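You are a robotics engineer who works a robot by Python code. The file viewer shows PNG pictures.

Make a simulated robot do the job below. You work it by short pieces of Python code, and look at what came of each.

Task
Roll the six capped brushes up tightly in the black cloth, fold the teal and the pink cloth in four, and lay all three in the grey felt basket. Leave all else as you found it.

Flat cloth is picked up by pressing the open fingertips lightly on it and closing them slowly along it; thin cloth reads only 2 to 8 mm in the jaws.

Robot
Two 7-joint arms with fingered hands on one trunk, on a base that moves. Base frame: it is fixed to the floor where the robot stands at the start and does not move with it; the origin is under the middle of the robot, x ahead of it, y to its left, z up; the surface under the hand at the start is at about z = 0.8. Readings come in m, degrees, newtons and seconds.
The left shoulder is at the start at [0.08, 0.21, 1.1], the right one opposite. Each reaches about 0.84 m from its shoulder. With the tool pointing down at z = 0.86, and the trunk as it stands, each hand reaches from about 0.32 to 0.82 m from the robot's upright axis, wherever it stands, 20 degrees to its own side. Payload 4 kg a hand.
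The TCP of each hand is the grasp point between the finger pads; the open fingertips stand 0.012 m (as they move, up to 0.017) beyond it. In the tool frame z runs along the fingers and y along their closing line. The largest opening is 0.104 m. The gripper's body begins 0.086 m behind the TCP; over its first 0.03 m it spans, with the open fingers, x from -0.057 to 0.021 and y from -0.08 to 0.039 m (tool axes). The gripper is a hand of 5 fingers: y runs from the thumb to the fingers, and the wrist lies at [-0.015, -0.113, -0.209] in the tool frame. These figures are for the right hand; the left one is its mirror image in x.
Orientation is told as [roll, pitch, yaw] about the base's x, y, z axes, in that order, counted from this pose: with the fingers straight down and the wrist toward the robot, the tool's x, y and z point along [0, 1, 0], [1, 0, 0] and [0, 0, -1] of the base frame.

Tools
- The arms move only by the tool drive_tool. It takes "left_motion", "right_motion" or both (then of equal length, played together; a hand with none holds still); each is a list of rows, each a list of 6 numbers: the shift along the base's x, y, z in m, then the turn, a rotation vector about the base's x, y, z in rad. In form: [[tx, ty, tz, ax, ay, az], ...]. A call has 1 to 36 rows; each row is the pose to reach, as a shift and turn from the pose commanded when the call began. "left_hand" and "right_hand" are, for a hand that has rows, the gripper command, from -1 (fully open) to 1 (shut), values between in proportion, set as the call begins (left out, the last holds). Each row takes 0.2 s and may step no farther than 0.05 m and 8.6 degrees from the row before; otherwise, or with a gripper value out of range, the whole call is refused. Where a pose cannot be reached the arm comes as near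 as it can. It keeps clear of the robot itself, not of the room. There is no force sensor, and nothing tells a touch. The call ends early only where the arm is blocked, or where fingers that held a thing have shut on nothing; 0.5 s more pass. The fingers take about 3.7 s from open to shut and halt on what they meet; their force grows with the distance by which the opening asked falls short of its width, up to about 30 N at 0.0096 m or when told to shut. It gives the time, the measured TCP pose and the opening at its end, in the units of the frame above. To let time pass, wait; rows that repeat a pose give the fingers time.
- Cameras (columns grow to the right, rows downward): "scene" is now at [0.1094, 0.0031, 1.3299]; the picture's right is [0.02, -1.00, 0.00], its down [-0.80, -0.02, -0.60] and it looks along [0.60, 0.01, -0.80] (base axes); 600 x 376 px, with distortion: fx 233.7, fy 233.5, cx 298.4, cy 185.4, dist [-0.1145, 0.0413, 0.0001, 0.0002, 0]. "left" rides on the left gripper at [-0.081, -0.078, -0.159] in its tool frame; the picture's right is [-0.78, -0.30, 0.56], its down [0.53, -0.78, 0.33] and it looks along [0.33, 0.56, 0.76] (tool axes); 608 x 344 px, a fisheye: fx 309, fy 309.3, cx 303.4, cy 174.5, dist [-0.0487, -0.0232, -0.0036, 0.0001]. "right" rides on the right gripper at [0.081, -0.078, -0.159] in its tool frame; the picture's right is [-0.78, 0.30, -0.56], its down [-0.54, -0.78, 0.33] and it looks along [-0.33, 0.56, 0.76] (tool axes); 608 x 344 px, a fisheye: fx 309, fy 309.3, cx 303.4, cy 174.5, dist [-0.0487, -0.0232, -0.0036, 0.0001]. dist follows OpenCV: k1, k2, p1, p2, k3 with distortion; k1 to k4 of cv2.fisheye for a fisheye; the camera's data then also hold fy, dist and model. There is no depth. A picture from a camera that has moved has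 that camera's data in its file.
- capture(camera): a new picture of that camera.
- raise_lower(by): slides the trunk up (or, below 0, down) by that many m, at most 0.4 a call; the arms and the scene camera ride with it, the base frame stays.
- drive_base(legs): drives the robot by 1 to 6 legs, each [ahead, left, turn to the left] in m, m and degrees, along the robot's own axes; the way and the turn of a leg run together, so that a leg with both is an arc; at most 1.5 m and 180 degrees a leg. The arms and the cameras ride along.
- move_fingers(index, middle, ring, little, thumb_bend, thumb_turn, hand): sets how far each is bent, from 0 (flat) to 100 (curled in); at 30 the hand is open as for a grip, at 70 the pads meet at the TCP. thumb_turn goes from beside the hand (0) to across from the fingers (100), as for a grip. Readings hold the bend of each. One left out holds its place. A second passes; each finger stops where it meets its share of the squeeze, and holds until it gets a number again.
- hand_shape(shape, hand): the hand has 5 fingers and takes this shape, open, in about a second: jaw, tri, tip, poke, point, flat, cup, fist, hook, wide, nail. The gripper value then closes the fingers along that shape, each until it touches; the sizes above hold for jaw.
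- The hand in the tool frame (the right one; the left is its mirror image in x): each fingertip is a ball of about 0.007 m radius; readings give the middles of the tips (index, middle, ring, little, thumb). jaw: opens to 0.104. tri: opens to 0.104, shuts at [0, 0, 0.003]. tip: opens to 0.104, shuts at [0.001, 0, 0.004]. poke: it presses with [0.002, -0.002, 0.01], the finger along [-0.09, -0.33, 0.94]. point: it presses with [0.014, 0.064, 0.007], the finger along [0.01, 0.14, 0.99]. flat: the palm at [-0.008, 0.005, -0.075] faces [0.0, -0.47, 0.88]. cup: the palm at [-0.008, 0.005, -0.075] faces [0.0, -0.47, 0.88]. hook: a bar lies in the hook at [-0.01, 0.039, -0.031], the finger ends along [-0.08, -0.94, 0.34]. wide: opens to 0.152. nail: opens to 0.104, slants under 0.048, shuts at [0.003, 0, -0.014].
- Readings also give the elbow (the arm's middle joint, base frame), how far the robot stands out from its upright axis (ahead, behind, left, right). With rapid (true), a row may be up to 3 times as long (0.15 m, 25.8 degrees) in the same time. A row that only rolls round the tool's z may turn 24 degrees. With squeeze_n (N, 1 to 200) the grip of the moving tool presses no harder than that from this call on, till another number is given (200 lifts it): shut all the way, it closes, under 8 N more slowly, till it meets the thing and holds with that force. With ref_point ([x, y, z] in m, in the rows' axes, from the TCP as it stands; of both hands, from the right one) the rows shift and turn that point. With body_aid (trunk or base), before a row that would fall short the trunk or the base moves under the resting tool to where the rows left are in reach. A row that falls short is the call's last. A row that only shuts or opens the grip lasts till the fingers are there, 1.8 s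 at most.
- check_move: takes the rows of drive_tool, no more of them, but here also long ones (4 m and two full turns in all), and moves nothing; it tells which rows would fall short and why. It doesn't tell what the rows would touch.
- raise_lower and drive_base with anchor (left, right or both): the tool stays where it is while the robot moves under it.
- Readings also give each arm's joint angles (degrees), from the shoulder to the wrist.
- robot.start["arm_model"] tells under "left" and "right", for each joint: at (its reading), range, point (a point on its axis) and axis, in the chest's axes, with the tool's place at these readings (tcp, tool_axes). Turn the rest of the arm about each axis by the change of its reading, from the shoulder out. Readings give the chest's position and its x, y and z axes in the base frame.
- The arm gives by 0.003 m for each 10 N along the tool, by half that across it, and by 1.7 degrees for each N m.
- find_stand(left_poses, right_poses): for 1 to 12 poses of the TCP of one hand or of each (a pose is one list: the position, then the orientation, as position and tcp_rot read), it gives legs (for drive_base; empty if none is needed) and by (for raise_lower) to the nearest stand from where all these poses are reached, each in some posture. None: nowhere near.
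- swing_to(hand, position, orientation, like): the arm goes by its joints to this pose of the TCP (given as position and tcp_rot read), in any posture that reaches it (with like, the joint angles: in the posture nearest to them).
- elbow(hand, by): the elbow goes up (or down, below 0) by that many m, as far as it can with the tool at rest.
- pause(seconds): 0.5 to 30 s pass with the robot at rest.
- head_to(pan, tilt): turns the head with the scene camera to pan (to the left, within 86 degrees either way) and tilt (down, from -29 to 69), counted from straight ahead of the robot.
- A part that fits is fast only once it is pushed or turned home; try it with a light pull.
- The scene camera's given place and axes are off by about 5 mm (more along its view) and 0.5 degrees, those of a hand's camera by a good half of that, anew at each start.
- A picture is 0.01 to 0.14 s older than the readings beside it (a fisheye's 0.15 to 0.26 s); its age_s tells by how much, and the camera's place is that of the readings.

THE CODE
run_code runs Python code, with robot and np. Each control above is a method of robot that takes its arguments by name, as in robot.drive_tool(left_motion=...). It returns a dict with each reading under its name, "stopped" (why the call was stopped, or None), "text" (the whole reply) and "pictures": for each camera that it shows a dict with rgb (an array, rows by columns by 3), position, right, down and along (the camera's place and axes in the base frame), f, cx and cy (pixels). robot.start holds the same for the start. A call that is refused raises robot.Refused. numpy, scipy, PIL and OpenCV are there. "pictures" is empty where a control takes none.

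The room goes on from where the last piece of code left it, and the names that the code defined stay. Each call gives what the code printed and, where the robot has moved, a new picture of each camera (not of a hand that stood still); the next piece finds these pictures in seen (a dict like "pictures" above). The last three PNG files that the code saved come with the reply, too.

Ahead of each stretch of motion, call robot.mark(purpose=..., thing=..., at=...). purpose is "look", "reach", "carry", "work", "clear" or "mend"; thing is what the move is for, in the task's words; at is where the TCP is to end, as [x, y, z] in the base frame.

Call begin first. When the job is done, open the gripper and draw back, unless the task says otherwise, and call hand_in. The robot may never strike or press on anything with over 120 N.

Request:
begin()

```text
The code runs in /workdir/runs/start0.
time_s: 0.0
left_position: [0.31, 0.3349, 0.99]
left_tcp_rot: [-0.2, 0.2, 0.4]
left_grip_width: 0.1037
left_shape: jaw
left_bend: [30.0, 30.0, 30.0, 30.0, 30.0, 97.0]
left_fingertips: [[-0.0059, 0.0581, 0.0032], [0.0109, 0.0587, 0.0043], [0.0278, 0.0605, 0.0006], [0.043, 0.0568, -0.0196], [0.0004, -0.0591, 0.001]]
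left_joint angles: [-88.0, -66.6, 140.8, 132.3, 84.4, -110.2, 23.8]
left_elbow: [0.058, 0.479, 0.966]
right_position: [0.5917, -0.0094, 0.9541]
right_tcp_rot: [-0.1, 0.1, 0.0]
right_grip_width: 0.1037
right_shape: jaw
right_bend: [30.0, 30.0, 30.0, 30.0, 30.0, 97.0]
right_fingertips: [[0.0064, 0.0577, 0.0023], [-0.0117, 0.0589, 0.0037], [-0.0277, 0.0589, 0.0006], [-0.0434, 0.0566, -0.0196], [0.0001, -0.0591, 0.002]]
right_joint angles: [-0.9, 67.5, -40.0, 77.9, 19.0, -101.8, 40.5]
right_elbow: [0.351, -0.219, 0.971]
trunk travel left (down, up): [-0.475, 0.365]
robot x, y, heading: [-0.0001, -0.0019, -0.2]
stands out: [0.67, 0.27, 0.55, 0.28]
chest position: [0.0025, 0.0013, 1.0996]
chest axes: [[1.0, 0.0, -0.0022], [0.0, 1.0, -0.0012], [0.0022, 0.0012, 1.0]]
head pan, tilt: [1.1, 52.8]
at 0 s; pictures: scene, right, left
```

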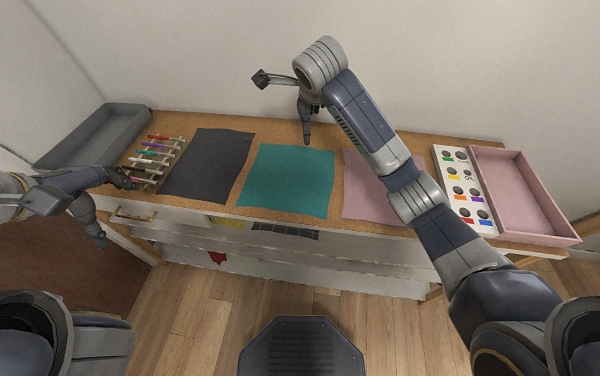

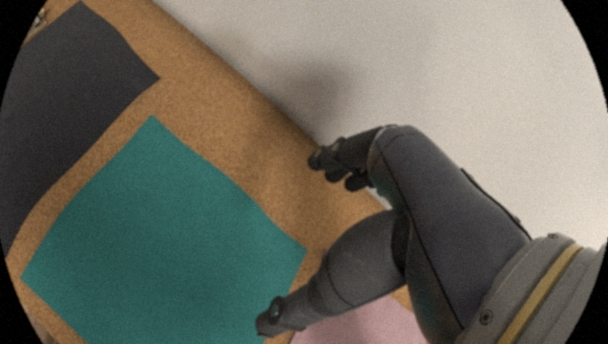

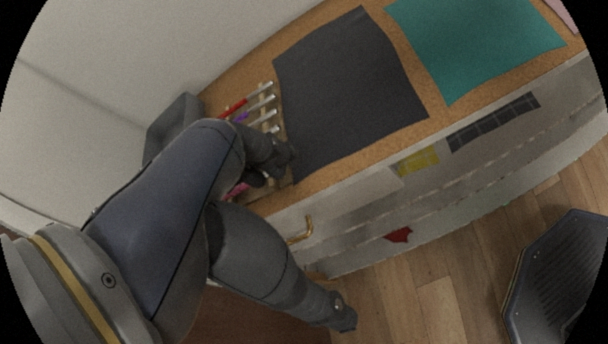

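```python
import cv2, json
from PIL import Image
S=robot.start
print(S.keys())
for k,v in S.items():
    if k not in ('pictures','text'): print(k, v)
for k,p in S['pictures'].items():
    print(k,{a:(b if a!='rgb' else b.shape) for a,b in p.items()})
def up(img,box=None,s=3,name='a.png'):
    a=img if box is None else img[box[1]:box[3],box[0]:box[2]]
    a=cv2.resize(a,None,fx=s,fy=s,interpolation=cv2.INTER_CUBIC)
    Image.fromarray(a).save(name)
sc=S['pictures']['scene']
up(sc['rgb'],(0,80,300,260),5,'a.png')
up(sc['rgb'],(300,80,600,280),4,'b.png')
up(S['pictures']['left']['rgb'],(130,0,480,230),4,'c.png')
```

```text
dict_keys(['stopped', 'text', 'time_s', 'left_position', 'left_tcp_rot', 'left_grip_width', 'left_shape', 'left_bend', 'left_fingertips', 'left_joint angles', 'left_elbow', 'right_position', 'right_tcp_rot', 'right_grip_width', 'right_shape', 'right_bend', 'right_fingertips', 'right_joint angles', 'right_elbow', 'trunk travel left (down, up)', 'robot x, y, heading', 'stands out', 'chest position', 'chest axes', 'head pan, tilt', 'pictures', 'arm_model'])
stopped None
time_s 0.0
left_position [0.31, 0.3349, 0.99]
left_tcp_rot [-0.2, 0.2, 0.4]
left_grip_width 0.1037
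left_shape jaw
left_bend [30.0, 30.0, 30.0, 30.0, 30.0, 97.0]
left_fingertips [[-0.0059, 0.0581, 0.0032], [0.0109, 0.0587, 0.0043], [0.0278, 0.0605, 0.0006], [0.043, 0.0568, -0.0196], [0.0004, -0.0591, 0.001]]
left_joint angles [-88.0, -66.6, 140.8, 132.3, 84.4, -110.2, 23.8]
left_elbow [0.058, 0.479, 0.966]
right_position [0.5917, -0.0094, 0.9541]
right_tcp_rot [-0.1, 0.1, 0.0]
right_grip_width 0.1037
right_shape jaw
right_bend [30.0, 30.0, 30.0, 30.0, 30.0, 97.0]
right_fingertips [[0.0064, 0.0577, 0.0023], [-0.0117, 0.0589, 0.0037], [-0.0277, 0.0589, 0.0006], [-0.0434, 0.0566, -0.0196], [0.0001, -0.0591, 0.002]]
right_joint angles [-0.9, 67.5, -40.0, 77.9, 19.0, -101.8, 40.5]
right_elbow [0.351, -0.219, 0.971]
trunk travel left (down, up) [-0.475, 0.365]
robot x, y, heading [-0.0001, -0.0019, -0.2]
stands out [0.67, 0.27, 0.55, 0.28]
chest position [0.0025, 0.0013, 1.0996]
chest axes [[1.0, 0.0, -0.0022], [0.0, 1.0, -0.0012], [0.0022, 0.0012, 1.0]]
head pan, tilt [1.1, 52.8]
arm_model {'left': {'at': [-88.02, -66.57, 140.78, 132.34, 84.35, -110.23, 23.81], 'range': [[-107.0, 107.0], [-66.0, 124.0], [-147.0, 147.0], [2.0, 147.0], [-164.0, 164.0], [-115.0, 115.0], [-172.0, 172.0]], 'point': [[0.0774, 0.2086, 0.0705], [0.0775, 0.2087, 0.0005], [0.0748, 0.2913, -0.0352], [0.0559, 0.4774, -0.1327], [0.094, 0.4234, -0.0603], [0.1916, 0.3469, 0.1017], [0.2339, 0.3472, 0.0459]], 'axis': [[-0.0022, -0.0012, 1.0], [-0.9994, -0.0345, -0.0023], [0.0307, -0.9175, 0.3966], [0.7843, -0.2239, -0.5786], [-0.4787, 0.3749, -0.7939], [-0.3156, -0.9173, -0.2429], [-0.6033, -0.0036, 0.7975]], 'slides': [False, False, False, False, False, False, False], 'tcp': [0.3056, 0.3325, -0.1073], 'tool_axes': [[-0.007, 1.0, -0.0008], [1.0, 0.007, 0.0018], [0.0018, -0.0008, -1.0]]}, 'right': {'at': [-0.9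, 67.48, -39.98, 77.88, 18.96, -101.78, 40.45], 'range': [[-107.0, 107.0], [-66.0, 124.0], [-147.0, 147.0], [2.0, 147.0], [-164.0, 164.0], [-115.0, 115.0], [-172.0, 172.0]], 'point': [[0.0774, -0.2114, 0.07], [0.0775, -0.2113, 0.0], [0.1607, -0.2099, -0.0343], [0.3493, -0.2197, -0.1284], [0.3774, -0.1564, -0.0591], [0.4732, -0.0268, 0.0661], [0.5156, -0.0268, 0.0103]], 'axis': [[0.0022, 0.0012, -1.0], [0.0157, -0.9999, -0.0011], [0.9245, 0.0149, -0.3809], [0.2567, -0.7631, 0.5932], [0.4696, 0.6349, 0.6135], [0.5173, -0.761, 0.3916], [0.6046, 0.0011, -0.7965]], 'slides': [False, False, False, False, False, False, False], 'tcp': [0.5874, -0.0116, -0.1428], 'tool_axes': [[-0.0006, 1.0, 0.0009], [1.0, 0.0006, 0.0035], [0.0035, 0.0009, -1.0]]}}
scene {'position': array([0.1094, 0.0031, 1.3299]), 'right': array([ 0.0198, -0.9998,  0.0011]), 'down': array([-0.798 , -0.0165, -0.6024]), 'along': array([ 0.6023,  0.011 , -0.7982]), 'f': 233.7, 'cx': 298.4, 'cy': 185.4, 'fy': 233.5, 'dist': array([-1.145e-01,  4.130e-02,  1.000e-04,  2.000e-04,  0.000e+00]), 'model': 'radial', 'age_s': 0.034, 'rgb': (376, 600, 3)}
right {'position': array([0.5149, 0.0715, 1.1129]), 'right': array([ 0.2969, -0.7749,  0.5579]), 'down': array([-0.7771, -0.5356, -0.3304]), 'along': array([ 0.5549, -0.3355, -0.7613]), 'f': 309.0, 'cx': 303.4, 'cy': 174.5, 'fy': 309.3, 'dist': array([-0.0487, -0.0232, -0.0036,  0.0001]), 'model': 'fisheye', 'age_s': 0.223, 'rgb': (344, 608, 3)}
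left {'position': array([0.2333, 0.2537, 1.15  ]), 'right': array([-0.2927, -0.78  , -0.5532]), 'down': array([-0.7813,  0.5285, -0.3319]), 'along': array([ 0.5512,  0.3351, -0.7641]), 'f': 309.0, 'cx': 303.4, 'cy': 174.5, 'fy': 309.3, 'dist': array([-0.0487, -0.0232, -0.0036,  0.0001]), 'model': 'fisheye', 'age_s': 0.181, 'rgb': (344, 608, 3)}
at 0 s; pictures: a.png, b.png, c.png
```

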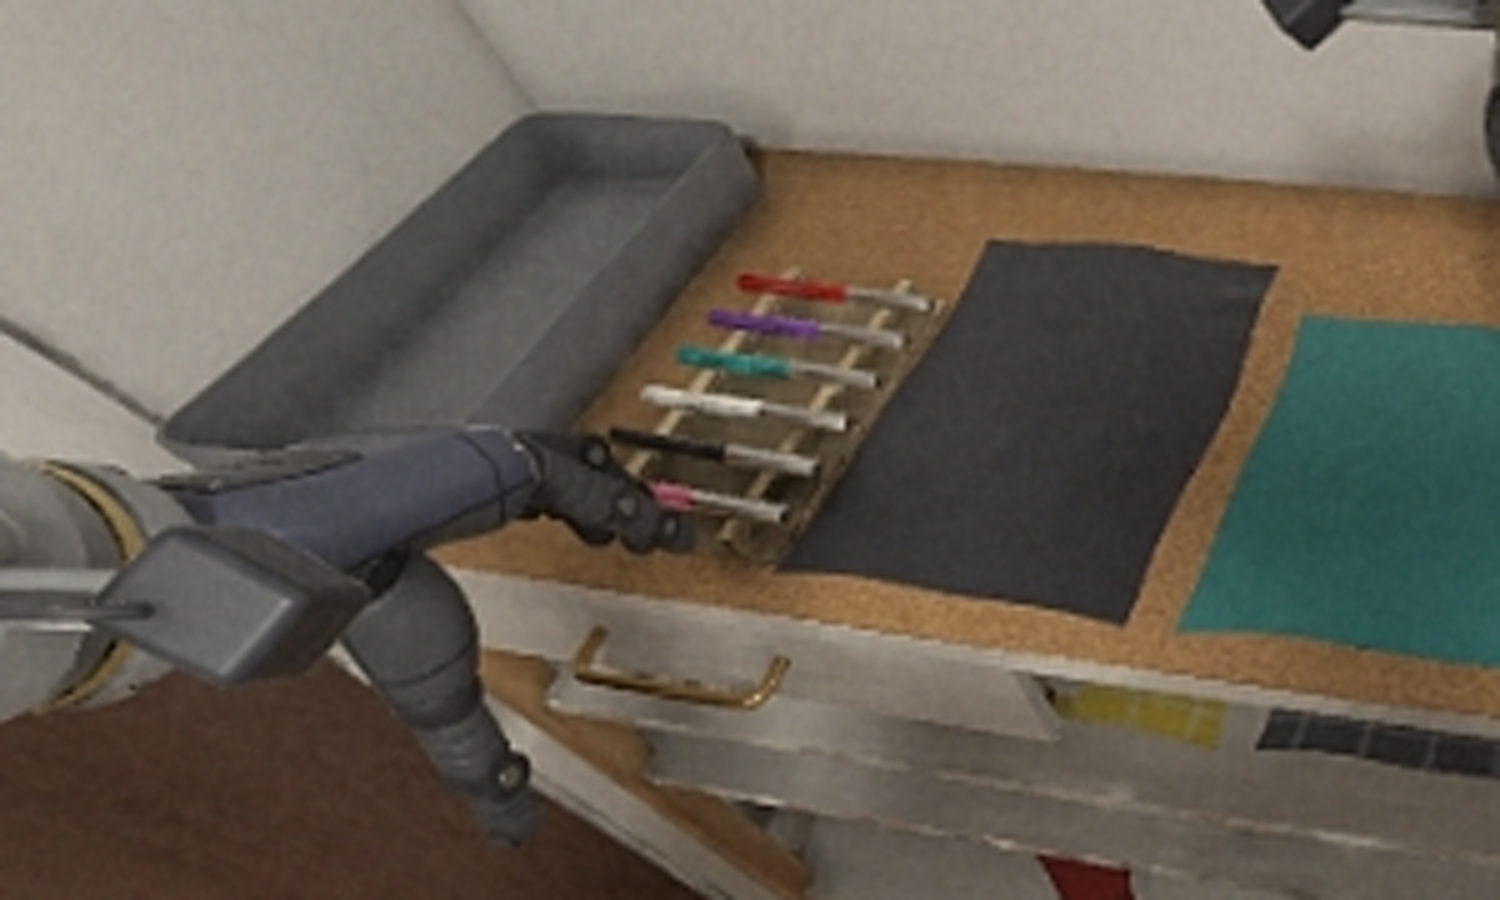

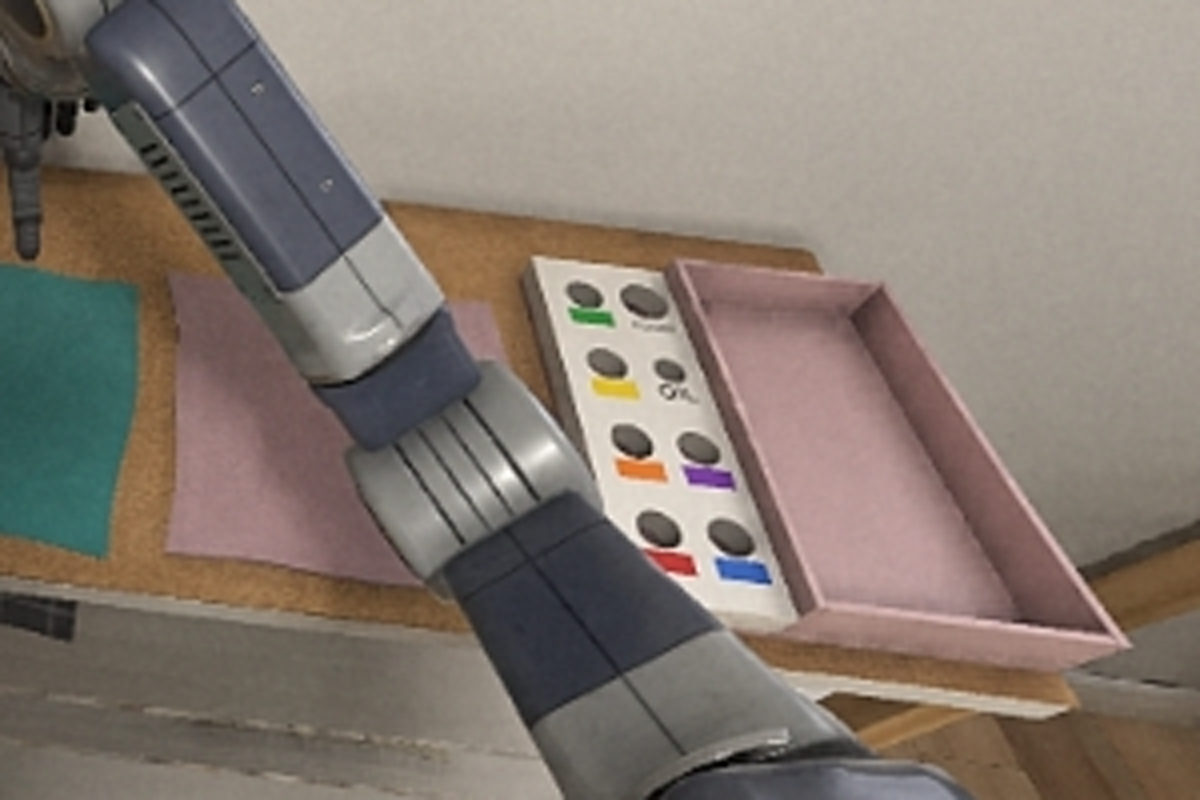

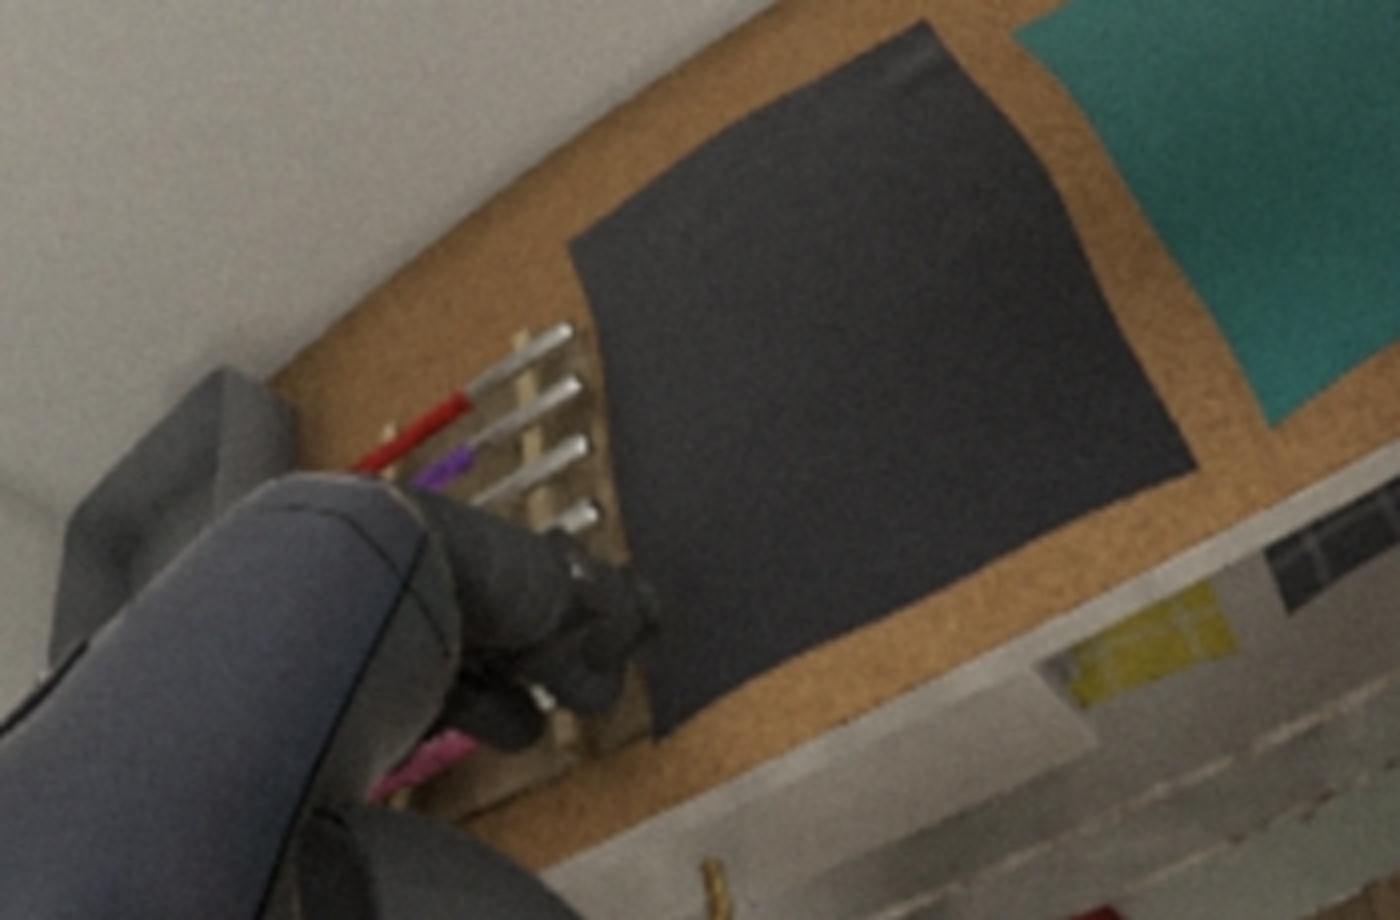

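```python
def Kof(p): return np.array([[p['f'],0,p['cx']],[0,p['fy'],p['cy']],[0,0,1.]])
def Rof(p):
    R=np.stack([p['right'],p['down'],p['along']],1).astype(float)
    u,_,vt=np.linalg.svd(R); return u@vt
def rays(p,uv):
    uv=np.asarray(uv,float).reshape(-1,1,2)
    if p['model']=='fisheye':
        n=cv2.fisheye.undistortPoints(uv,Kof(p),np.array(p['dist'],float))
    else:
        n=cv2.undistortPointsIter(uv,Kof(p),np.array(p['dist'],float),None,None,(3,100,1e-9))
    n=n.reshape(-1,2); d=np.c_[n,np.ones(len(n))]@Rof(p).T
    return d/np.linalg.norm(d,axis=1,keepdims=True)
def onz(p,uv,z):
    d=rays(p,uv); t=(z-p['position'][2])/d[:,2]
    return p['position']+d*t[:,None]
def proj(p,X):
    X=np.asarray(X,float).reshape(-1,3); c=(X-p['position'])@Rof(p)
    if p['model']=='fisheye':
        r=np.hypot(c[:,0],c[:,1]); th=np.arctan2(r,c[:,2]); k=p['dist']
        td=th*(1+k[0]*th**2+k[1]*th**4+k[2]*th**6+k[3]*th**8)
        s=td/np.maximum(r,1e-9)
        uv=np.c_[p['f']*c[:,0]*s+p['cx'],p['fy']*c[:,1]*s+p['cy']]
        uv[th>1.3]=-1000
        return uv
    x=c[:,0]/c[:,2];y=c[:,1]/c[:,2];r2=x*x+y*y;k=p['dist']
    f=1+k[0]*r2+k[1]*r2**2+k[4]*r2**3
    xd=x*f+2*k[2]*x*y+k[3]*(r2+2*x*x); yd=y*f+k[2]*(r2+2*y*y)+2*k[3]*x*y
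    uv=np.c_[p['f']*xd+p['cx'],p['fy']*yd+p['cy']]
    uv[c[:,2]<=0]=-1000
    return uv
def tri(obs):
    A=np.zeros((3,3));b=np.zeros(3);L=[]
    for p,uv in obs:
        d=rays(p,[uv])[0];M=np.eye(3)-np.outer(d,d);A+=M;b+=M@p['position'];L.append((M,p['position']))
    X=np.linalg.solve(A,b)
    return X,[float(np.linalg.norm(M@(X-o))) for M,o in L]
def topview(p,x0,x1,y0,y1,z,res=0.001,name='top.png',grid=0.05,pts=None):
    xs=np.arange(x1,x0,-res);ys=np.arange(y1,y0,-res)
    Y,X=np.meshgrid(ys,xs)
    uv=proj(p,np.c_[X.ravel(),Y.ravel(),np.full(X.size,z)]).reshape(X.shape+(2,)).astype(np.float32)
    im=cv2.remap(p['rgb'],uv[...,0],uv[...,1],cv2.INTER_CUBIC)
    raw=im.copy()
    if grid:
        ov=im.copy()
        for x in np.arange(np.ceil(x0/grid)*grid,x1,grid):
            r=int(round((x1-x)/res));cv2.line(ov,(0,r),(im.shape[1],r),(255,255,0),1)
        for y in np.arange(np.ceil(y0/grid)*grid,y1,grid):
            c=int(round((y1-y)/res));cv2.line(ov,(c,0),(c,im.shape[0]),(255,255,0),1)
        im=cv2.addWeighted(im,0.75,ov,0.25,0)
        for x in np.arange(np.ceil(x0/grid)*grid,x1,grid):
            r=int(round((x1-x)/res));cv2.putText(im,'%.2f'%x,(2,r-2),0,0.45,(255,255,255),1)
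        for y in np.arange(np.ceil(y0/grid)*grid,y1,grid):
            c=int(round((y1-y)/res));cv2.putText(im,'%.2f'%y,(c+2,12),0,0.45,(255,255,255),1)
    if pts is not None:
        for q in pts: cv2.circle(im,(int(round((y1-q[1])/res)),int(round((x1-q[0])/res))),4,(255,0,0),1)
    if name: Image.fromarray(im).save(name)
    return raw
np.set_printoptions(precision=4,suppress=True,linewidth=160)
P=S['pictures'];sc=P['scene'];L=P['left'];Rr=P['right']
def cv_(u,v,box,s): return (box[0]+(u+0.5)/s-0.5,box[1]+(v+0.5)/s-0.5)
A=lambda u,v:cv_(u,v,(0,80),5);C=lambda u,v:cv_(u,v,(130,0),4)
print(tri([(sc,A(988,240)),(L,C(568,243)),(Rr,(80,1))]))
print(tri([(sc,A(1279,266)),(L,C(925,20)),(Rr,(160,78))]))
print(tri([(sc,A(1127,625)),(L,C(1198,467))]))
print(tri([(sc,A(776,571)),(L,C(655,742))]))
print(tri([(sc,A(1302,316)),(L,C(1014,38)),(Rr,(152,115))]))
print(tri([(sc,A(1177,631)),(L,C(1274,428)),(Rr,(21,276))]))
print(tri([(sc,(334,151)),(Rr,(307,250))]))
print(tri([(sc,(326.5,219)),(L,(567,45))]))
topview(sc,0.3,0.9,-0.8,0.9,0.8,0.001,'a.png')
```

```text
(array([0.7778, 0.3852, 0.7932]), [0.004598411777175381, 0.00449727655102599, 0.002786847150724472])
(array([0.742 , 0.1641, 0.798 ]), [0.003461060843262475, 0.004522972469176504, 0.002799298128723601])
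(array([0.4471, 0.2098, 0.7963]), [0.004023525615389037, 0.004023525615389103])
(array([0.4804, 0.4309, 0.7925]), [0.003980133667233538, 0.003980133667233632])
(array([0.6927, 0.1408, 0.7962]), [0.0038075475065868216, 0.0036416070439336673, 0.003242681734346157])
(array([0.4435, 0.1806, 0.7967]), [0.003784046669258633, 0.0035175457838794826, 0.0003732559225228358])
(array([ 0.6472, -0.102 ,  0.8053]), [0.002254577686391411, 0.0022545776863913025])
(array([ 0.4063, -0.0643,  0.8009]), [0.0038516388872240916, 0.0038516388872242417])
at 0 s; pictures: a.png
```

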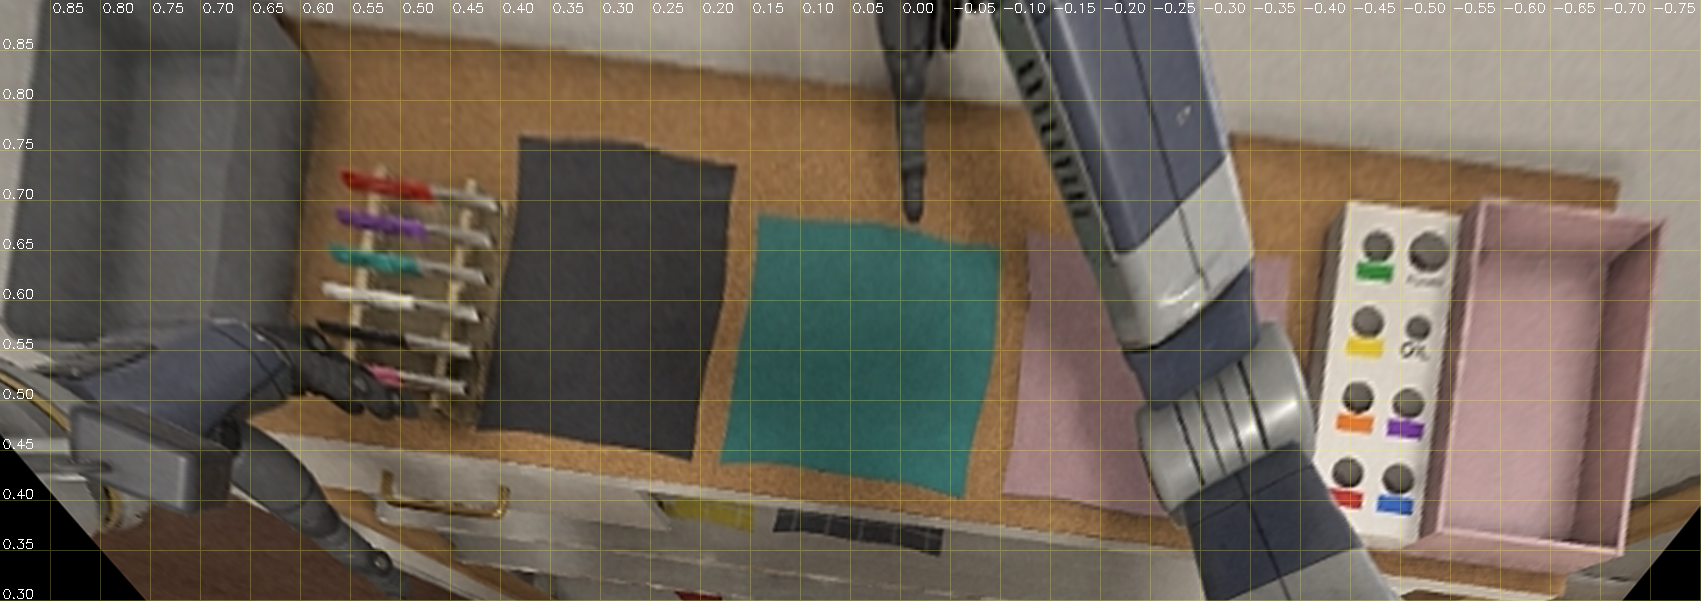

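```python
robot.mark(purpose="look",thing="grey felt basket and the room to the left",at=[0.31,0.335,0.99])
r=robot.head_to(pan=42,tilt=48)
print(r['text'])
p1=robot.capture(camera='scene')
print(p1.keys())
p1=p1['pictures']['scene']
up(p1['rgb'],None,2.5,'a.png')
```

```text
time_s: 1.5
left_position: [0.3101, 0.3348, 0.9902]
left_tcp_rot: [-0.2, 0.2, 0.4]
left_grip_width: 0.1037
left_shape: jaw
left_bend: [30.0, 30.0, 30.0, 30.0, 30.0, 97.0]
left_fingertips: [[-0.0059, 0.0581, 0.0032], [0.0109, 0.0587, 0.0043], [0.0278, 0.0605, 0.0006], [0.043, 0.0568, -0.0196], [0.0004, -0.0591, 0.001]]
left_joint angles: [-88.1, -66.7, 140.8, 132.3, 84.4, -110.2, 23.9]
left_elbow: [0.058, 0.479, 0.967]
right_position: [0.5918, -0.0094, 0.9544]
right_tcp_rot: [-0.1, 0.1, 0.0]
right_grip_width: 0.1037
right_shape: jaw
right_bend: [30.0, 30.0, 30.0, 30.0, 30.0, 97.0]
right_fingertips: [[0.0064, 0.0577, 0.0023], [-0.0117, 0.0589, 0.0037], [-0.0277, 0.0589, 0.0006], [-0.0434, 0.0566, -0.0196], [0.0001, -0.0591, 0.002]]
right_joint angles: [-0.9, 67.6, -40.0, 77.8, 19.0, -101.8, 40.4]
right_elbow: [0.352, -0.218, 0.971]
trunk travel left (down, up): [-0.475, 0.365]
robot x, y, heading: [-0.0001, -0.0019, -0.2]
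stands out: [0.67, 0.27, 0.55, 0.28]
chest position: [0.0024, 0.0013, 1.0996]
chest axes: [[1.0, 0.0, -0.0022], [0.0, 1.0, -0.0012], [0.0022, 0.0012, 1.0]]
head pan, tilt: [41.9, 48.0]
dict_keys(['stopped', 'text', 'taken', 'pictures'])
at 1 s; pictures: scene, a.png
```

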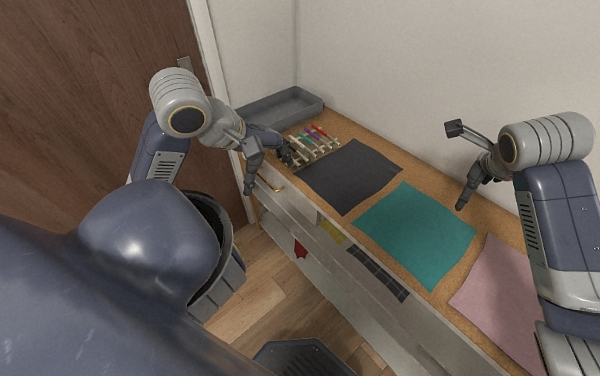

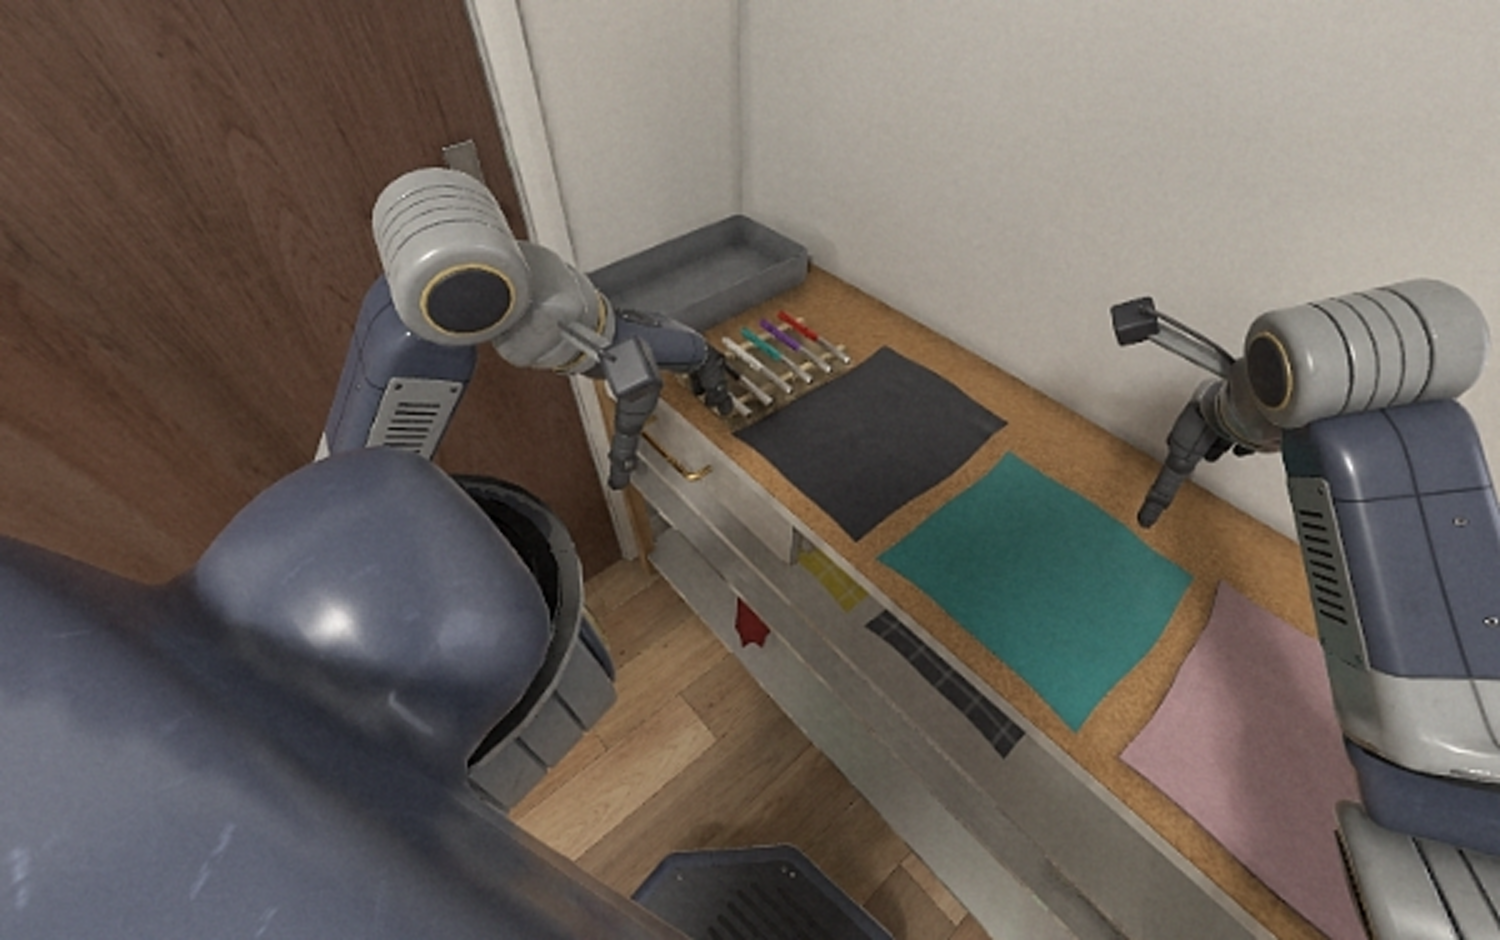

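```python
B=lambda u,v:cv_(u,v,(0,0),2.5)
print('door/floor',onz(p1,[B(620,560),B(585,585),B(150,590)],0))
print('table back edge',onz(p1,[B(815,262),B(1100,428),B(1290,540)],0.798))
print('table front edge',onz(p1,[B(690,420),B(900,595),B(1280,935)],0.798))
print('table back edge sc',onz(sc,[A(770,150),A(1480,198),(400,130.5),(500,142)],0.798))
print('table front edge sc',onz(sc,[A(450,570),A(1000,650),A(1480,716),(565,256)],0.798))
print('basket far-left rim',tri([(sc,A(530,113)),(p1,B(738,214)),(L,C(68,520))]))
print('basket far-right rim',tri([(sc,A(727,122)),(p1,B(806,248)),(L,C(222,368))]))
for z in (0.85,0.86): print(onz(sc,[A(530,113),A(727,122),A(157,432),A(470,420)],z))
print('base front',onz(sc,[(272,316),(324,316),(240,348),(363,352)],0.25),onz(sc,[(272,316),(324,316),(240,348),(363,352)],0.0))
print('red brush cap end',tri([(sc,A(932,303)),(L,C(572,330)),(p1,B(850,359))]))
print('purple cap end',tri([(sc,A(903,341)),(L,C(580,383)),(p1,B(830,369))]))
print('teal cap end',tri([(sc,A(878,380)),(L,C(587,443)),(p1,B(811,380))]))
print('white cap end',tri([(sc,A(848,423)),(L,C(598,512)),(p1,B(791,390))]))
print('red joint',tri([(sc,A(846,293)),(L,C(468,401))]))
topview(p1,0.3,1.0,0.0,1.0,0.8,0.0008,'a.png')
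```

```text
door/floor [[ 0.4964  0.8784  0.    ]
 [ 0.3835  0.8872  0.    ]
 [-0.4636  1.7704  0.    ]]
table back edge [[ 0.9056  0.6176  0.798 ]
 [ 0.8232  0.0636  0.798 ]
 [ 0.792  -0.1818  0.798 ]]
table front edge [[ 0.4601  0.487   0.798 ]
 [ 0.4222  0.137   0.798 ]
 [ 0.3659 -0.2366  0.798 ]]
table back edge sc [[ 0.8828  0.6032  0.798 ]
 [ 0.8152  0.0268  0.798 ]
 [ 0.7651 -0.3488  0.798 ]
 [ 0.7225 -0.7137  0.798 ]]
table front edge sc [[ 0.4674  0.6322  0.798 ]
 [ 0.4235  0.2752  0.798 ]
 [ 0.391   0.0152  0.798 ]
 [ 0.3051 -0.6545  0.798 ]]
basket far-left rim (array([0.855 , 0.7623, 0.8593]), [0.004650163340787308, 0.002863289941747966, 0.0021346936673002446])
basket far-right rim (array([0.8432, 0.5953, 0.855 ]), [0.003924793741190057, 0.0024419684512155568, 0.0015457959774520626])
[[0.8623 0.7685 0.85  ]
 [0.8444 0.5957 0.85  ]
 [0.5279 0.8111 0.85  ]
 [0.5406 0.6234 0.85  ]]
[[0.8466 0.7526 0.86  ]
 [0.8291 0.5833 0.86  ]
 [0.5192 0.7943 0.86  ]
 [0.5317 0.6105 0.86  ]]
base front [[ 0.2388  0.1147  0.25  ]
 [ 0.2432 -0.1023  0.25  ]
 [ 0.1175  0.232   0.25  ]
 [ 0.113  -0.2505  0.25  ]] [[ 0.2688  0.1405  0.    ]
 [ 0.2742 -0.1266  0.    ]
 [ 0.1194  0.285   0.    ]
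 [ 0.1139 -0.3092  0.    ]]
red brush cap end (array([0.6819, 0.3899, 0.8193]), [0.004614594775230775, 0.002055423726903241, 0.002978826737594732])
purple cap end (array([0.6379, 0.3927, 0.8261]), [0.004281881563730696, 0.002130437663541895, 0.002278689755870122])
teal cap end (array([0.6074, 0.401 , 0.8216]), [0.004274215781083057, 0.0029200421293027507, 0.0013749370382059888])
white cap end (array([0.572 , 0.4078, 0.8209]), [0.0045053892397134915, 0.0019381542019074349, 0.0025835676230847094])
red joint (array([0.6833, 0.4502, 0.8243]), [0.0026016918518270717, 0.002601691851827251])
at 1 s; pictures: a.png
```

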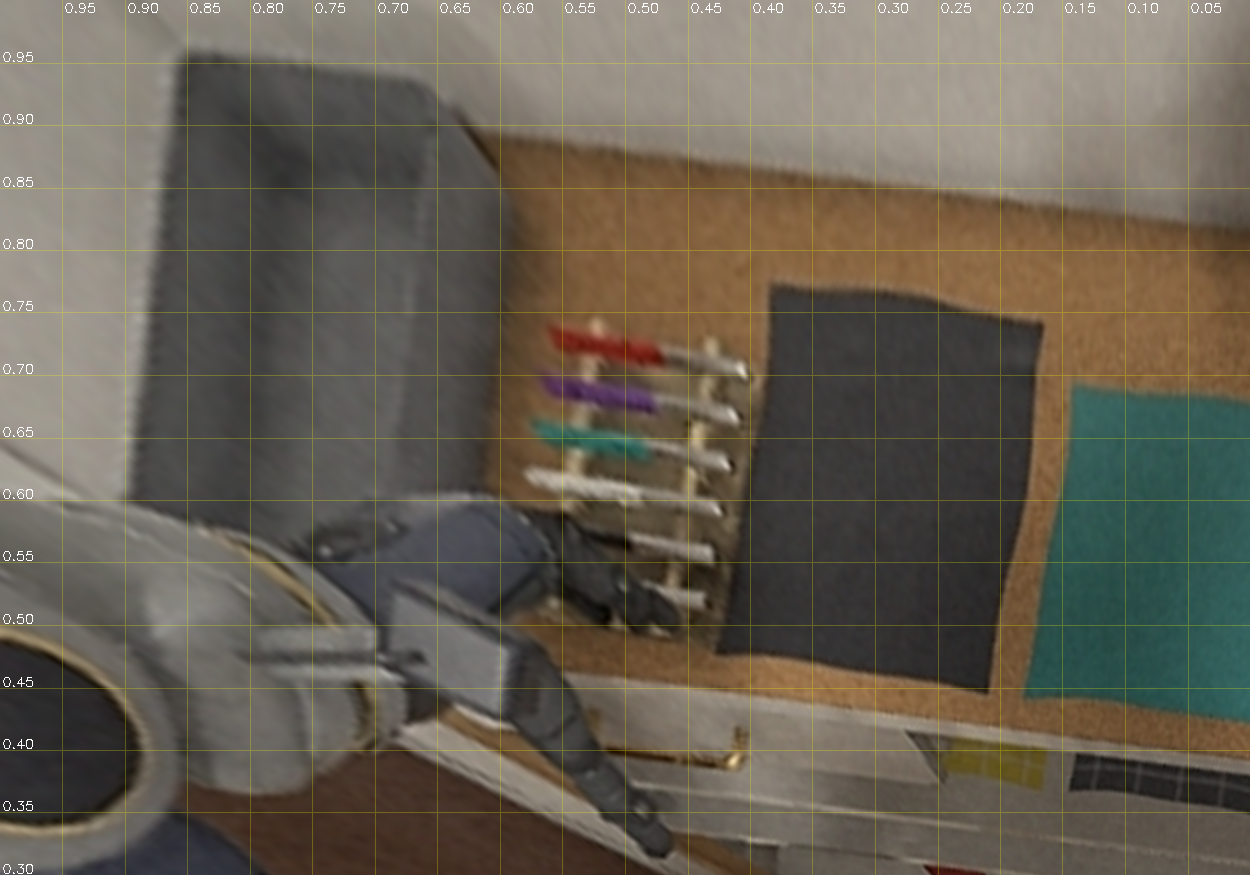

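```python
from scipy.spatial.transform import Rotation as Rot, Slerp
from scipy.optimize import least_squares
PSI=np.radians(-7.1)
RT=Rot.from_euler('z',PSI).as_matrix()
def T2B(p): return np.asarray(p,float)@RT.T
def B2T(p): return np.asarray(p,float)@RT
R0=np.array([[0,1,0],[1,0,0],[0,0,-1.]]).T
def Rrpy(rpy): return Rot.from_euler('xyz',rpy,degrees=True).as_matrix()@R0
def rpy_of(R): return Rot.from_matrix(R@R0.T).as_euler('xyz',degrees=True)
def RTab(roll=0,pitch=0,yaw=0): return RT@Rrpy([roll,pitch,yaw])
AM=S['arm_model']
def fk(h,q):
    m=AM[h];R=np.eye(3);t=np.zeros(3);pts=[]
    for i in range(7):
        p=np.array(m['point'][i]);a=np.array(m['axis'][i]);a=a/np.linalg.norm(a)
        pts.append(R@p+t)
        Ri=Rot.from_rotvec(a*np.radians(q[i]-m['at'][i])).as_matrix()
        t=R@(p-Ri@p)+t;R=R@Ri
    return R@np.array(m['tcp'])+t,R@np.array(m['tool_axes']).T,np.array(pts)
def ik(h,p,R,q0,wmid=0.002):
    rg=np.array(AM[h]['range']);mid=rg.mean(1);half=(rg[:,1]-rg[:,0])/2
    def f(q):
        a,b,_=fk(h,q)
        return np.r_[(a-p)*10,Rot.from_matrix(b@R.T).as_rotvec()*2,wmid*10*((q-mid)/half)**3]
    s=least_squares(f,np.clip(q0,rg[:,0]+.5,rg[:,1]-.5),bounds=(rg[:,0],rg[:,1]),max_nfev=60)
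    a,b,pts=fk(h,s.x)
    return s.x,np.linalg.norm(a-p),np.degrees(Rot.from_matrix(b@R.T).magnitude()),pts
qR=np.array(AM['right']['at']);qL=np.array(AM['left']['at'])
qLn=np.array([-0.9,67.5,40,77.9,-19,-101.8,-40.5])
for dz in (0,0.1,0.2,0.28):
  for du,dv in ((0.52,0.10),(0.52,0.0),(0.52,-0.1),(0.45,0.0)):
    out=[]
    for pit in (-35,0,30,50,65):
        q,e,ea,pts=ik('right',np.array([du,dv,0.82-1.1-dz]),Rrpy([0,pit,0]),qR)
        out.append('%d:%s j4 %.0f j6 %.0f'%(pit,'ok' if e<0.002 and ea<1 else 'NO',q[3],q[5]))
    print(dz,du,dv,out)
```

```text
0 0.52 0.1 ['-35:ok j4 86 j6 -80', '0:ok j4 76 j6 -85', '30:ok j4 45 j6 -87', '50:NO j4 2 j6 -95', '65:NO j4 2 j6 -100']
0 0.52 0.0 ['-35:ok j4 102 j6 -63', '0:ok j4 92 j6 -89', '30:ok j4 63 j6 -84', '50:ok j4 31 j6 -96', '65:NO j4 2 j6 -106']
0 0.52 -0.1 ['-35:ok j4 112 j6 -45', '0:ok j4 101 j6 -84', '30:ok j4 72 j6 -85', '50:ok j4 44 j6 -95', '65:ok j4 4 j6 -110']
0 0.45 0.0 ['-35:ok j4 111 j6 -66', '0:ok j4 105 j6 -98', '30:ok j4 81 j6 -84', '50:ok j4 59 j6 -92', '65:ok j4 36 j6 -103']
0.1 0.52 0.1 ['-35:ok j4 71 j6 -71', '0:ok j4 68 j6 -79', '30:ok j4 37 j6 -81', '50:NO j4 2 j6 -83', '65:NO j4 2 j6 -89']
0.1 0.52 0.0 ['-35:ok j4 87 j6 -50', '0:ok j4 84 j6 -79', '30:ok j4 56 j6 -83', '50:ok j4 18 j6 -89', '65:NO j4 2 j6 -94']
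0.1 0.52 -0.1 ['-35:ok j4 96 j6 -25', '0:ok j4 93 j6 -76', '30:ok j4 66 j6 -79', '50:ok j4 34 j6 -89', '65:NO j4 2 j6 -98']
0.1 0.45 0.0 ['-35:ok j4 96 j6 -71', '0:ok j4 97 j6 -84', '30:ok j4 76 j6 -87', '50:ok j4 51 j6 -91', '65:ok j4 22 j6 -97']
0.2 0.52 0.1 ['-35:ok j4 49 j6 -61', '0:ok j4 53 j6 -63', '30:ok j4 15 j6 -66', '50:NO j4 2 j6 -70', '65:NO j4 2 j6 -76']
0.2 0.52 0.0 ['-35:ok j4 66 j6 -46', '0:ok j4 70 j6 -62', '30:ok j4 42 j6 -71', '50:NO j4 2 j6 -75', '65:NO j4 2 j6 -81']
0.2 0.52 -0.1 ['-35:ok j4 76 j6 -20', '0:ok j4 79 j6 -58', '30:ok j4 53 j6 -73', '50:ok j4 6 j6 -79', '65:NO j4 2 j6 -84']
0.2 0.45 0.0 ['-35:ok j4 75 j6 -63', '0:ok j4 83 j6 -66', '30:ok j4 63 j6 -75', '50:ok j4 34 j6 -80', '65:NO j4 2 j6 -86']
0.28 0.52 0.1 ['-35:ok j4 16 j6 -55', '0:ok j4 33 j6 -48', '30:NO j4 2 j6 -49', '50:NO j4 2 j6 -58', '65:NO j4 2 j6 -64']
0.28 0.52 0.0 ['-35:ok j4 42 j6 -48', '0:ok j4 53 j6 -48', '30:ok j4 18 j6 -58', '50:NO j4 2 j6 -63', '65:NO j4 2 j6 -69']
0.28 0.52 -0.1 ['-35:ok j4 54 j6 -36', '0:ok j4 63 j6 -43', '30:ok j4 35 j6 -62', '50:NO j4 2 j6 -66', '65:NO j4 2 j6 -72']
0.28 0.45 0.0 ['-35:ok j4 53 j6 -52', '0:ok j4 67 j6 -53', '30:ok j4 47 j6 -66', '50:NO j4 2 j6 -68', '65:NO j4 2 j6 -74']
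at 1 s; pictures: none, as the robot has not moved
```

```python
ST={'last':r}
CMD={}
def sync(r,hands=('left','right')):
    for h in hands: CMD[h]=(np.array(r[h+'_position'],float),Rrpy(r[h+'_tcp_rot']))
sync(r)
def show(r,hands=('left','right'),full=False):
    ST['last']=r
    print('t',r['time_s'],'stopped:',r['stopped'])
    for h in hands:
        R=RT.T@Rrpy(r[h+'_tcp_rot'])
        err=np.array(r[h+'_position'])-CMD[h][0]
        print(' ',h,'T',B2T(r[h+'_position']),'rpy',rpy_of(R).round(1),'w',r[h+'_grip_width'],'err mm',(B2T(err)*1000).round(1),'q',r[h+'_joint angles'],'elb',B2T(r[h+'_elbow']).round(2))
        if full: print('    tips',r[h+'_fingertips'],r[h+'_bend'])
    extra=[l for l in r['text'].split('\n') if ':' not in l or l.split(':')[0] not in r]
    if extra: print('  TEXT',extra)
def interp(p0,Ra,p1,Rb,n):
    rv=Rot.from_matrix(Rb@Ra.T).as_rotvec()
    return [(p0+(p1-p0)*k/n,Rot.from_rotvec(rv*k/n).as_matrix()@Ra) for k in range(1,n+1)]
def plan(h,wps,start=None):
    """wps: list of (posT, (roll,pitch,yaw) or None, step[, nrows]) in the table frame -> list of base poses"""
    p,R=start or CMD[h];out=[]
    for w in wps:
        p1=T2B(w[0]);R1=R if w[1] is None else RTab(*w[1])
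        ang=np.degrees(Rot.from_matrix(R1@R.T).magnitude())
        n=max(1,int(np.ceil(np.linalg.norm(p1-p)/w[2]-1e-6)),int(np.ceil(ang/8.0)))
        if len(w)>3: n=max(n,w[3])
        out+=interp(p,R,p1,R1,n);p,R=p1,R1
    return out
def torows(h,poses):
    p0,Ra=CMD[h]
    return [[float(x) for x in np.r_[p-p0,Rot.from_matrix(R@Ra.T).as_rotvec()]] for p,R in poses]
def gv(w): return float(np.clip(1-w/0.052,-1,1))
def go(left=None,right=None,lw=None,rw=None,check=False,quiet=False,full=False,**kw):
    P_={h:list(x) for h,x in (('left',left),('right',right)) if x is not None}
    n=max(len(x) for x in P_.values())
    for h in P_: P_[h]+= [P_[h][-1]]*(n-len(P_[h]))
    a={h+'_motion':torows(h,P_[h]) for h in P_}
    if check:
        c=robot.check_move(**a);print(n,'rows',c['text']);return c
    if lw is not None:a['left_hand']=gv(lw)
    if rw is not None:a['right_hand']=gv(rw)
    r=robot.drive_tool(**a,**kw)
    for h in P_: CMD[h]=P_[h][-1]
    if not quiet or r['stopped']: show(r,tuple(P_),full)
    ST['last']=r
    if r['stopped']: sync(r,tuple(P_))
    return r
def hold(h,n=1): return [CMD[h]]*n
def mark(purpose,thing,pT): robot.mark(purpose=purpose,thing=thing,at=[float(x) for x in T2B(pT)])
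def cap(c): return robot.capture(camera=c)['pictures'][c]
def tview(p,u0,u1,v0,v1,z,res=0.0005,name='top.png',grid=0.02,pts=None,gain=1.0,gamma=1.0):
    q=dict(p);q['position']=B2T(p['position'])
    for k in('right','down','along'):q[k]=B2T(p[k])
    q['rgb']=(np.clip((p['rgb']/255.*gain),0,1)**gamma*255).astype(np.uint8)
    return topview(q,u0,u1,v0,v1,z,res,name,grid,pts)
# the natural left posture for the first reach
for tgt,rp in (((0.40,0.27,0.95),(0,-10,0)),((0.40,0.27,0.83),(0,0,0)),((0.58,0.27,0.83),(0,0,0)),((0.47,0.09,0.81),(0,0,0))):
    q,e,ea,pts=ik('left',np.array(tgt)-np.array([0.0025,0,1.15]),Rrpy(rp),qR)
    print(tgt,q.round(0),e,ea,pts[3]+[0,0,1.15])
rows=torows('left',interp(*CMD['left'],np.array([0.40,0.27,0.93]),Rrpy([0,0,0]),4)+interp(np.array([0.40,0.27,0.93]),Rrpy([0,0,0]),np.array([0.58,0.27,0.83]),Rrpy([0,0,0]),5)+interp(np.array([0.58,0.27,0.83]),Rrpy([0,0,0]),np.array([0.47,0.09,0.82]),Rrpy([0,50,0]),8))
c=robot.check_move(left_motion=rows);print(c)
```

```text
(0.4, 0.27, 0.95) [ 77.  31. -59. 136.  33. -98.  11.] 2.636561401975299e-05 0.006245256943704201 [0.0948 0.3542 0.888 ]
(0.4, 0.27, 0.83) [ 27.   1.  -7. 124.  12. -90. -16.] 1.0734993349613038e-05 0.002615598971880189 [0.0644 0.2049 0.8501]
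(0.58, 0.27, 0.83) [ 33.  34. -31.  87.  17. -79.   2.] 6.62647301109557e-06 0.0006968941259062364 [0.2019 0.3011 0.8928]
(0.47, 0.09, 0.81) [ 12.  15. -38. 107.  -7. -86.  26.] 2.0826584736770502e-05 0.0008580664806765033 [0.1364 0.234  0.8567]
{'stopped': None, 'text': 'left hand would fall short: row 6, 7, 8, 9, 10, 11, 12, 13, 14, 15, 16, 17 (row 6: joint 1, 2 at its end (1 is at the shoulder); short by 0.039 m and 0.0 degrees; another posture of the arm reaches the last pose; with body_aid the robot looks for a place from which the rows are in reach)\nleft fingertips at the last pose, as now bent (base frame): [[0.504, 0.083, 0.774], [0.504, 0.1, 0.773], [0.508, 0.117, 0.775], [0.52, 0.132, 0.789], [0.429, 0.089, 0.864]]', 'left hand would fall short': 'row 6, 7, 8, 9, 10, 11, 12, 13, 14, 15, 16, 17 (row 6: joint 1, 2 at its end (1 is at the shoulder); short by 0.039 m and 0.0 degrees; another posture of the arm reaches the last pose; with body_aid the robot looks for a place from which the rows are in reach)', 'left fingertips at the last pose, as now bent (base frame)': [[0.504, 0.083, 0.774], [0.504, 0.1, 0.773], [0.508, 0.117, 0.775], [0.52, 0.132, 0.789], [0.429, 0.089, 0.864]], 'pictures': {}}
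at 1 s; pictures: scene
```

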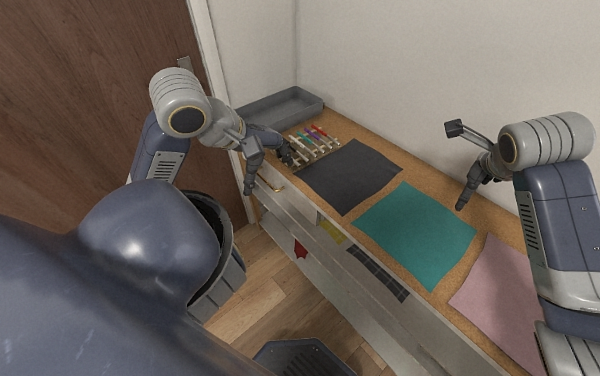

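```python
ch=np.array([0.0025,0.0013,1.0996])
tgt=np.array([0.43,0.27,0.95])
for q0 in ([60,40,-50,125,30,-100,10],[30,20,-20,125,15,-100,0]):
    q,e,ea,pts=ik('left',tgt-ch,Rrpy([0,-10,0]),np.array(q0,float))
    print(q.round(0),e,ea,pts[3]+ch)
for s in np.linspace(0,1,11):
    a,b,pts=fk('left',qL+(q-qL)*s);print(round(s,1),a+ch,pts[3]+ch,pts[5]+ch,rpy_of(b).round(0))
```

```text
[ 79.  70. -69. 130.  55. -83.  39.] 1.0434680759288696e-05 0.003887874227028623 [0.1144 0.488  0.991 ]
[ 74.  61. -62. 130.  51. -92.  33.] 6.78727141454925e-05 0.014877163110694785 [0.1321 0.4624 0.9453]
0.0 [0.3081 0.3338 0.9923] [0.0584 0.4787 0.9669] [0.1941 0.3482 1.2013] [-0. -0.  0.]
0.1 [0.2676 0.3247 0.9078] [-0.0098  0.4293  0.915 ] [0.1958 0.3793 1.1286] [-14.  14.   8.]
0.2 [0.2446 0.2748 0.8539] [-0.0459  0.3597  0.8717] [0.1883 0.3831 1.0588] [-29.  22.   9.]
0.3 [0.2549 0.2089 0.8391] [-0.0447  0.2874  0.8377] [0.1904 0.3632 1.0091] [-46.  24.   6.]
0.4 [0.2935 0.1535 0.8616] [-0.0097  0.2301  0.8138] [0.2094 0.3355 0.9907] [-58.  19.   2.]
0.5 [0.3423 0.1229 0.9094] [0.0484 0.2015 0.8012] [0.238  0.3149 1.0051] [-63.   8.   1.]
0.6 [0.3843 0.1163 0.964 ] [0.1135 0.2093 0.8013] [0.2626 0.3051 1.0441] [-61.  -3.   1.]
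0.7 [0.4133 0.126  1.0054] [0.1671 0.2525 0.8155] [0.2748 0.2997 1.0922] [-52. -13.   0.]
0.8 [0.4322 0.1496 1.0186] [0.1929 0.3213 0.8446] [0.2774 0.2916 1.1316] [-37. -19.  -1.]
0.9 [0.4418 0.1945 0.9981] [0.1811 0.3981 0.8884] [0.2789 0.2827 1.1483] [-18. -18.  -3.]
1.0 [0.43   0.27   0.9499] [0.1321 0.4624 0.9453] [0.2819 0.2851 1.1363] [ -0. -10.   0.]
at 1 s; pictures: none, as the robot has not moved
```

```python
mark("reach","brushes (stand in front of the rack and the black cloth)",(0.47,0.55,0.95))
go(right=interp(*CMD['right'],np.array([0.45,-0.20,0.96]),Rrpy([0,-10,10]),6))
r=robot.swing_to(hand='left',position=[0.43,0.27,0.95],orientation=[0,-10,0],like=[65,50,-55,130,42,-98,22])
sync(r);show(r)
tb=T2B((0.03,0.28,0))
r=robot.drive_base(legs=[[float(tb[0]),float(tb[1]),-6.9]])
sync(r);show(r);print(r['robot x, y, heading'],r['stands out'])
r=robot.head_to(pan=15,tilt=52)
sync(r)
p2=cap('scene');l2=cap('left')
up(p2['rgb'],(130,60,430,260),5,'a.png');up(l2['rgb'],None,2.5,'b.png')
```

```text
t 3.1 stopped: None
  right T [ 0.4702 -0.1435  0.9598] rpy [  0.  -10.1  17.2] w 0.1037 err mm [-1.  -0.6 -0.2] q [37.3, 43.6, -32.2, 127.2, 33.4, -110.4, 14.6] elb [ 0.27 -0.31  0.87]
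Traceback (most recent call last):
  File "code8", line 4, in <module>
    r=robot.swing_to(hand='left',position=[0.43,0.27,0.95],orientation=[0,-10,0],like=[65,50,-55,130,42,-98,22])
Refused: it found no way there; nothing moved
at 3 s; pictures: scene, right
```

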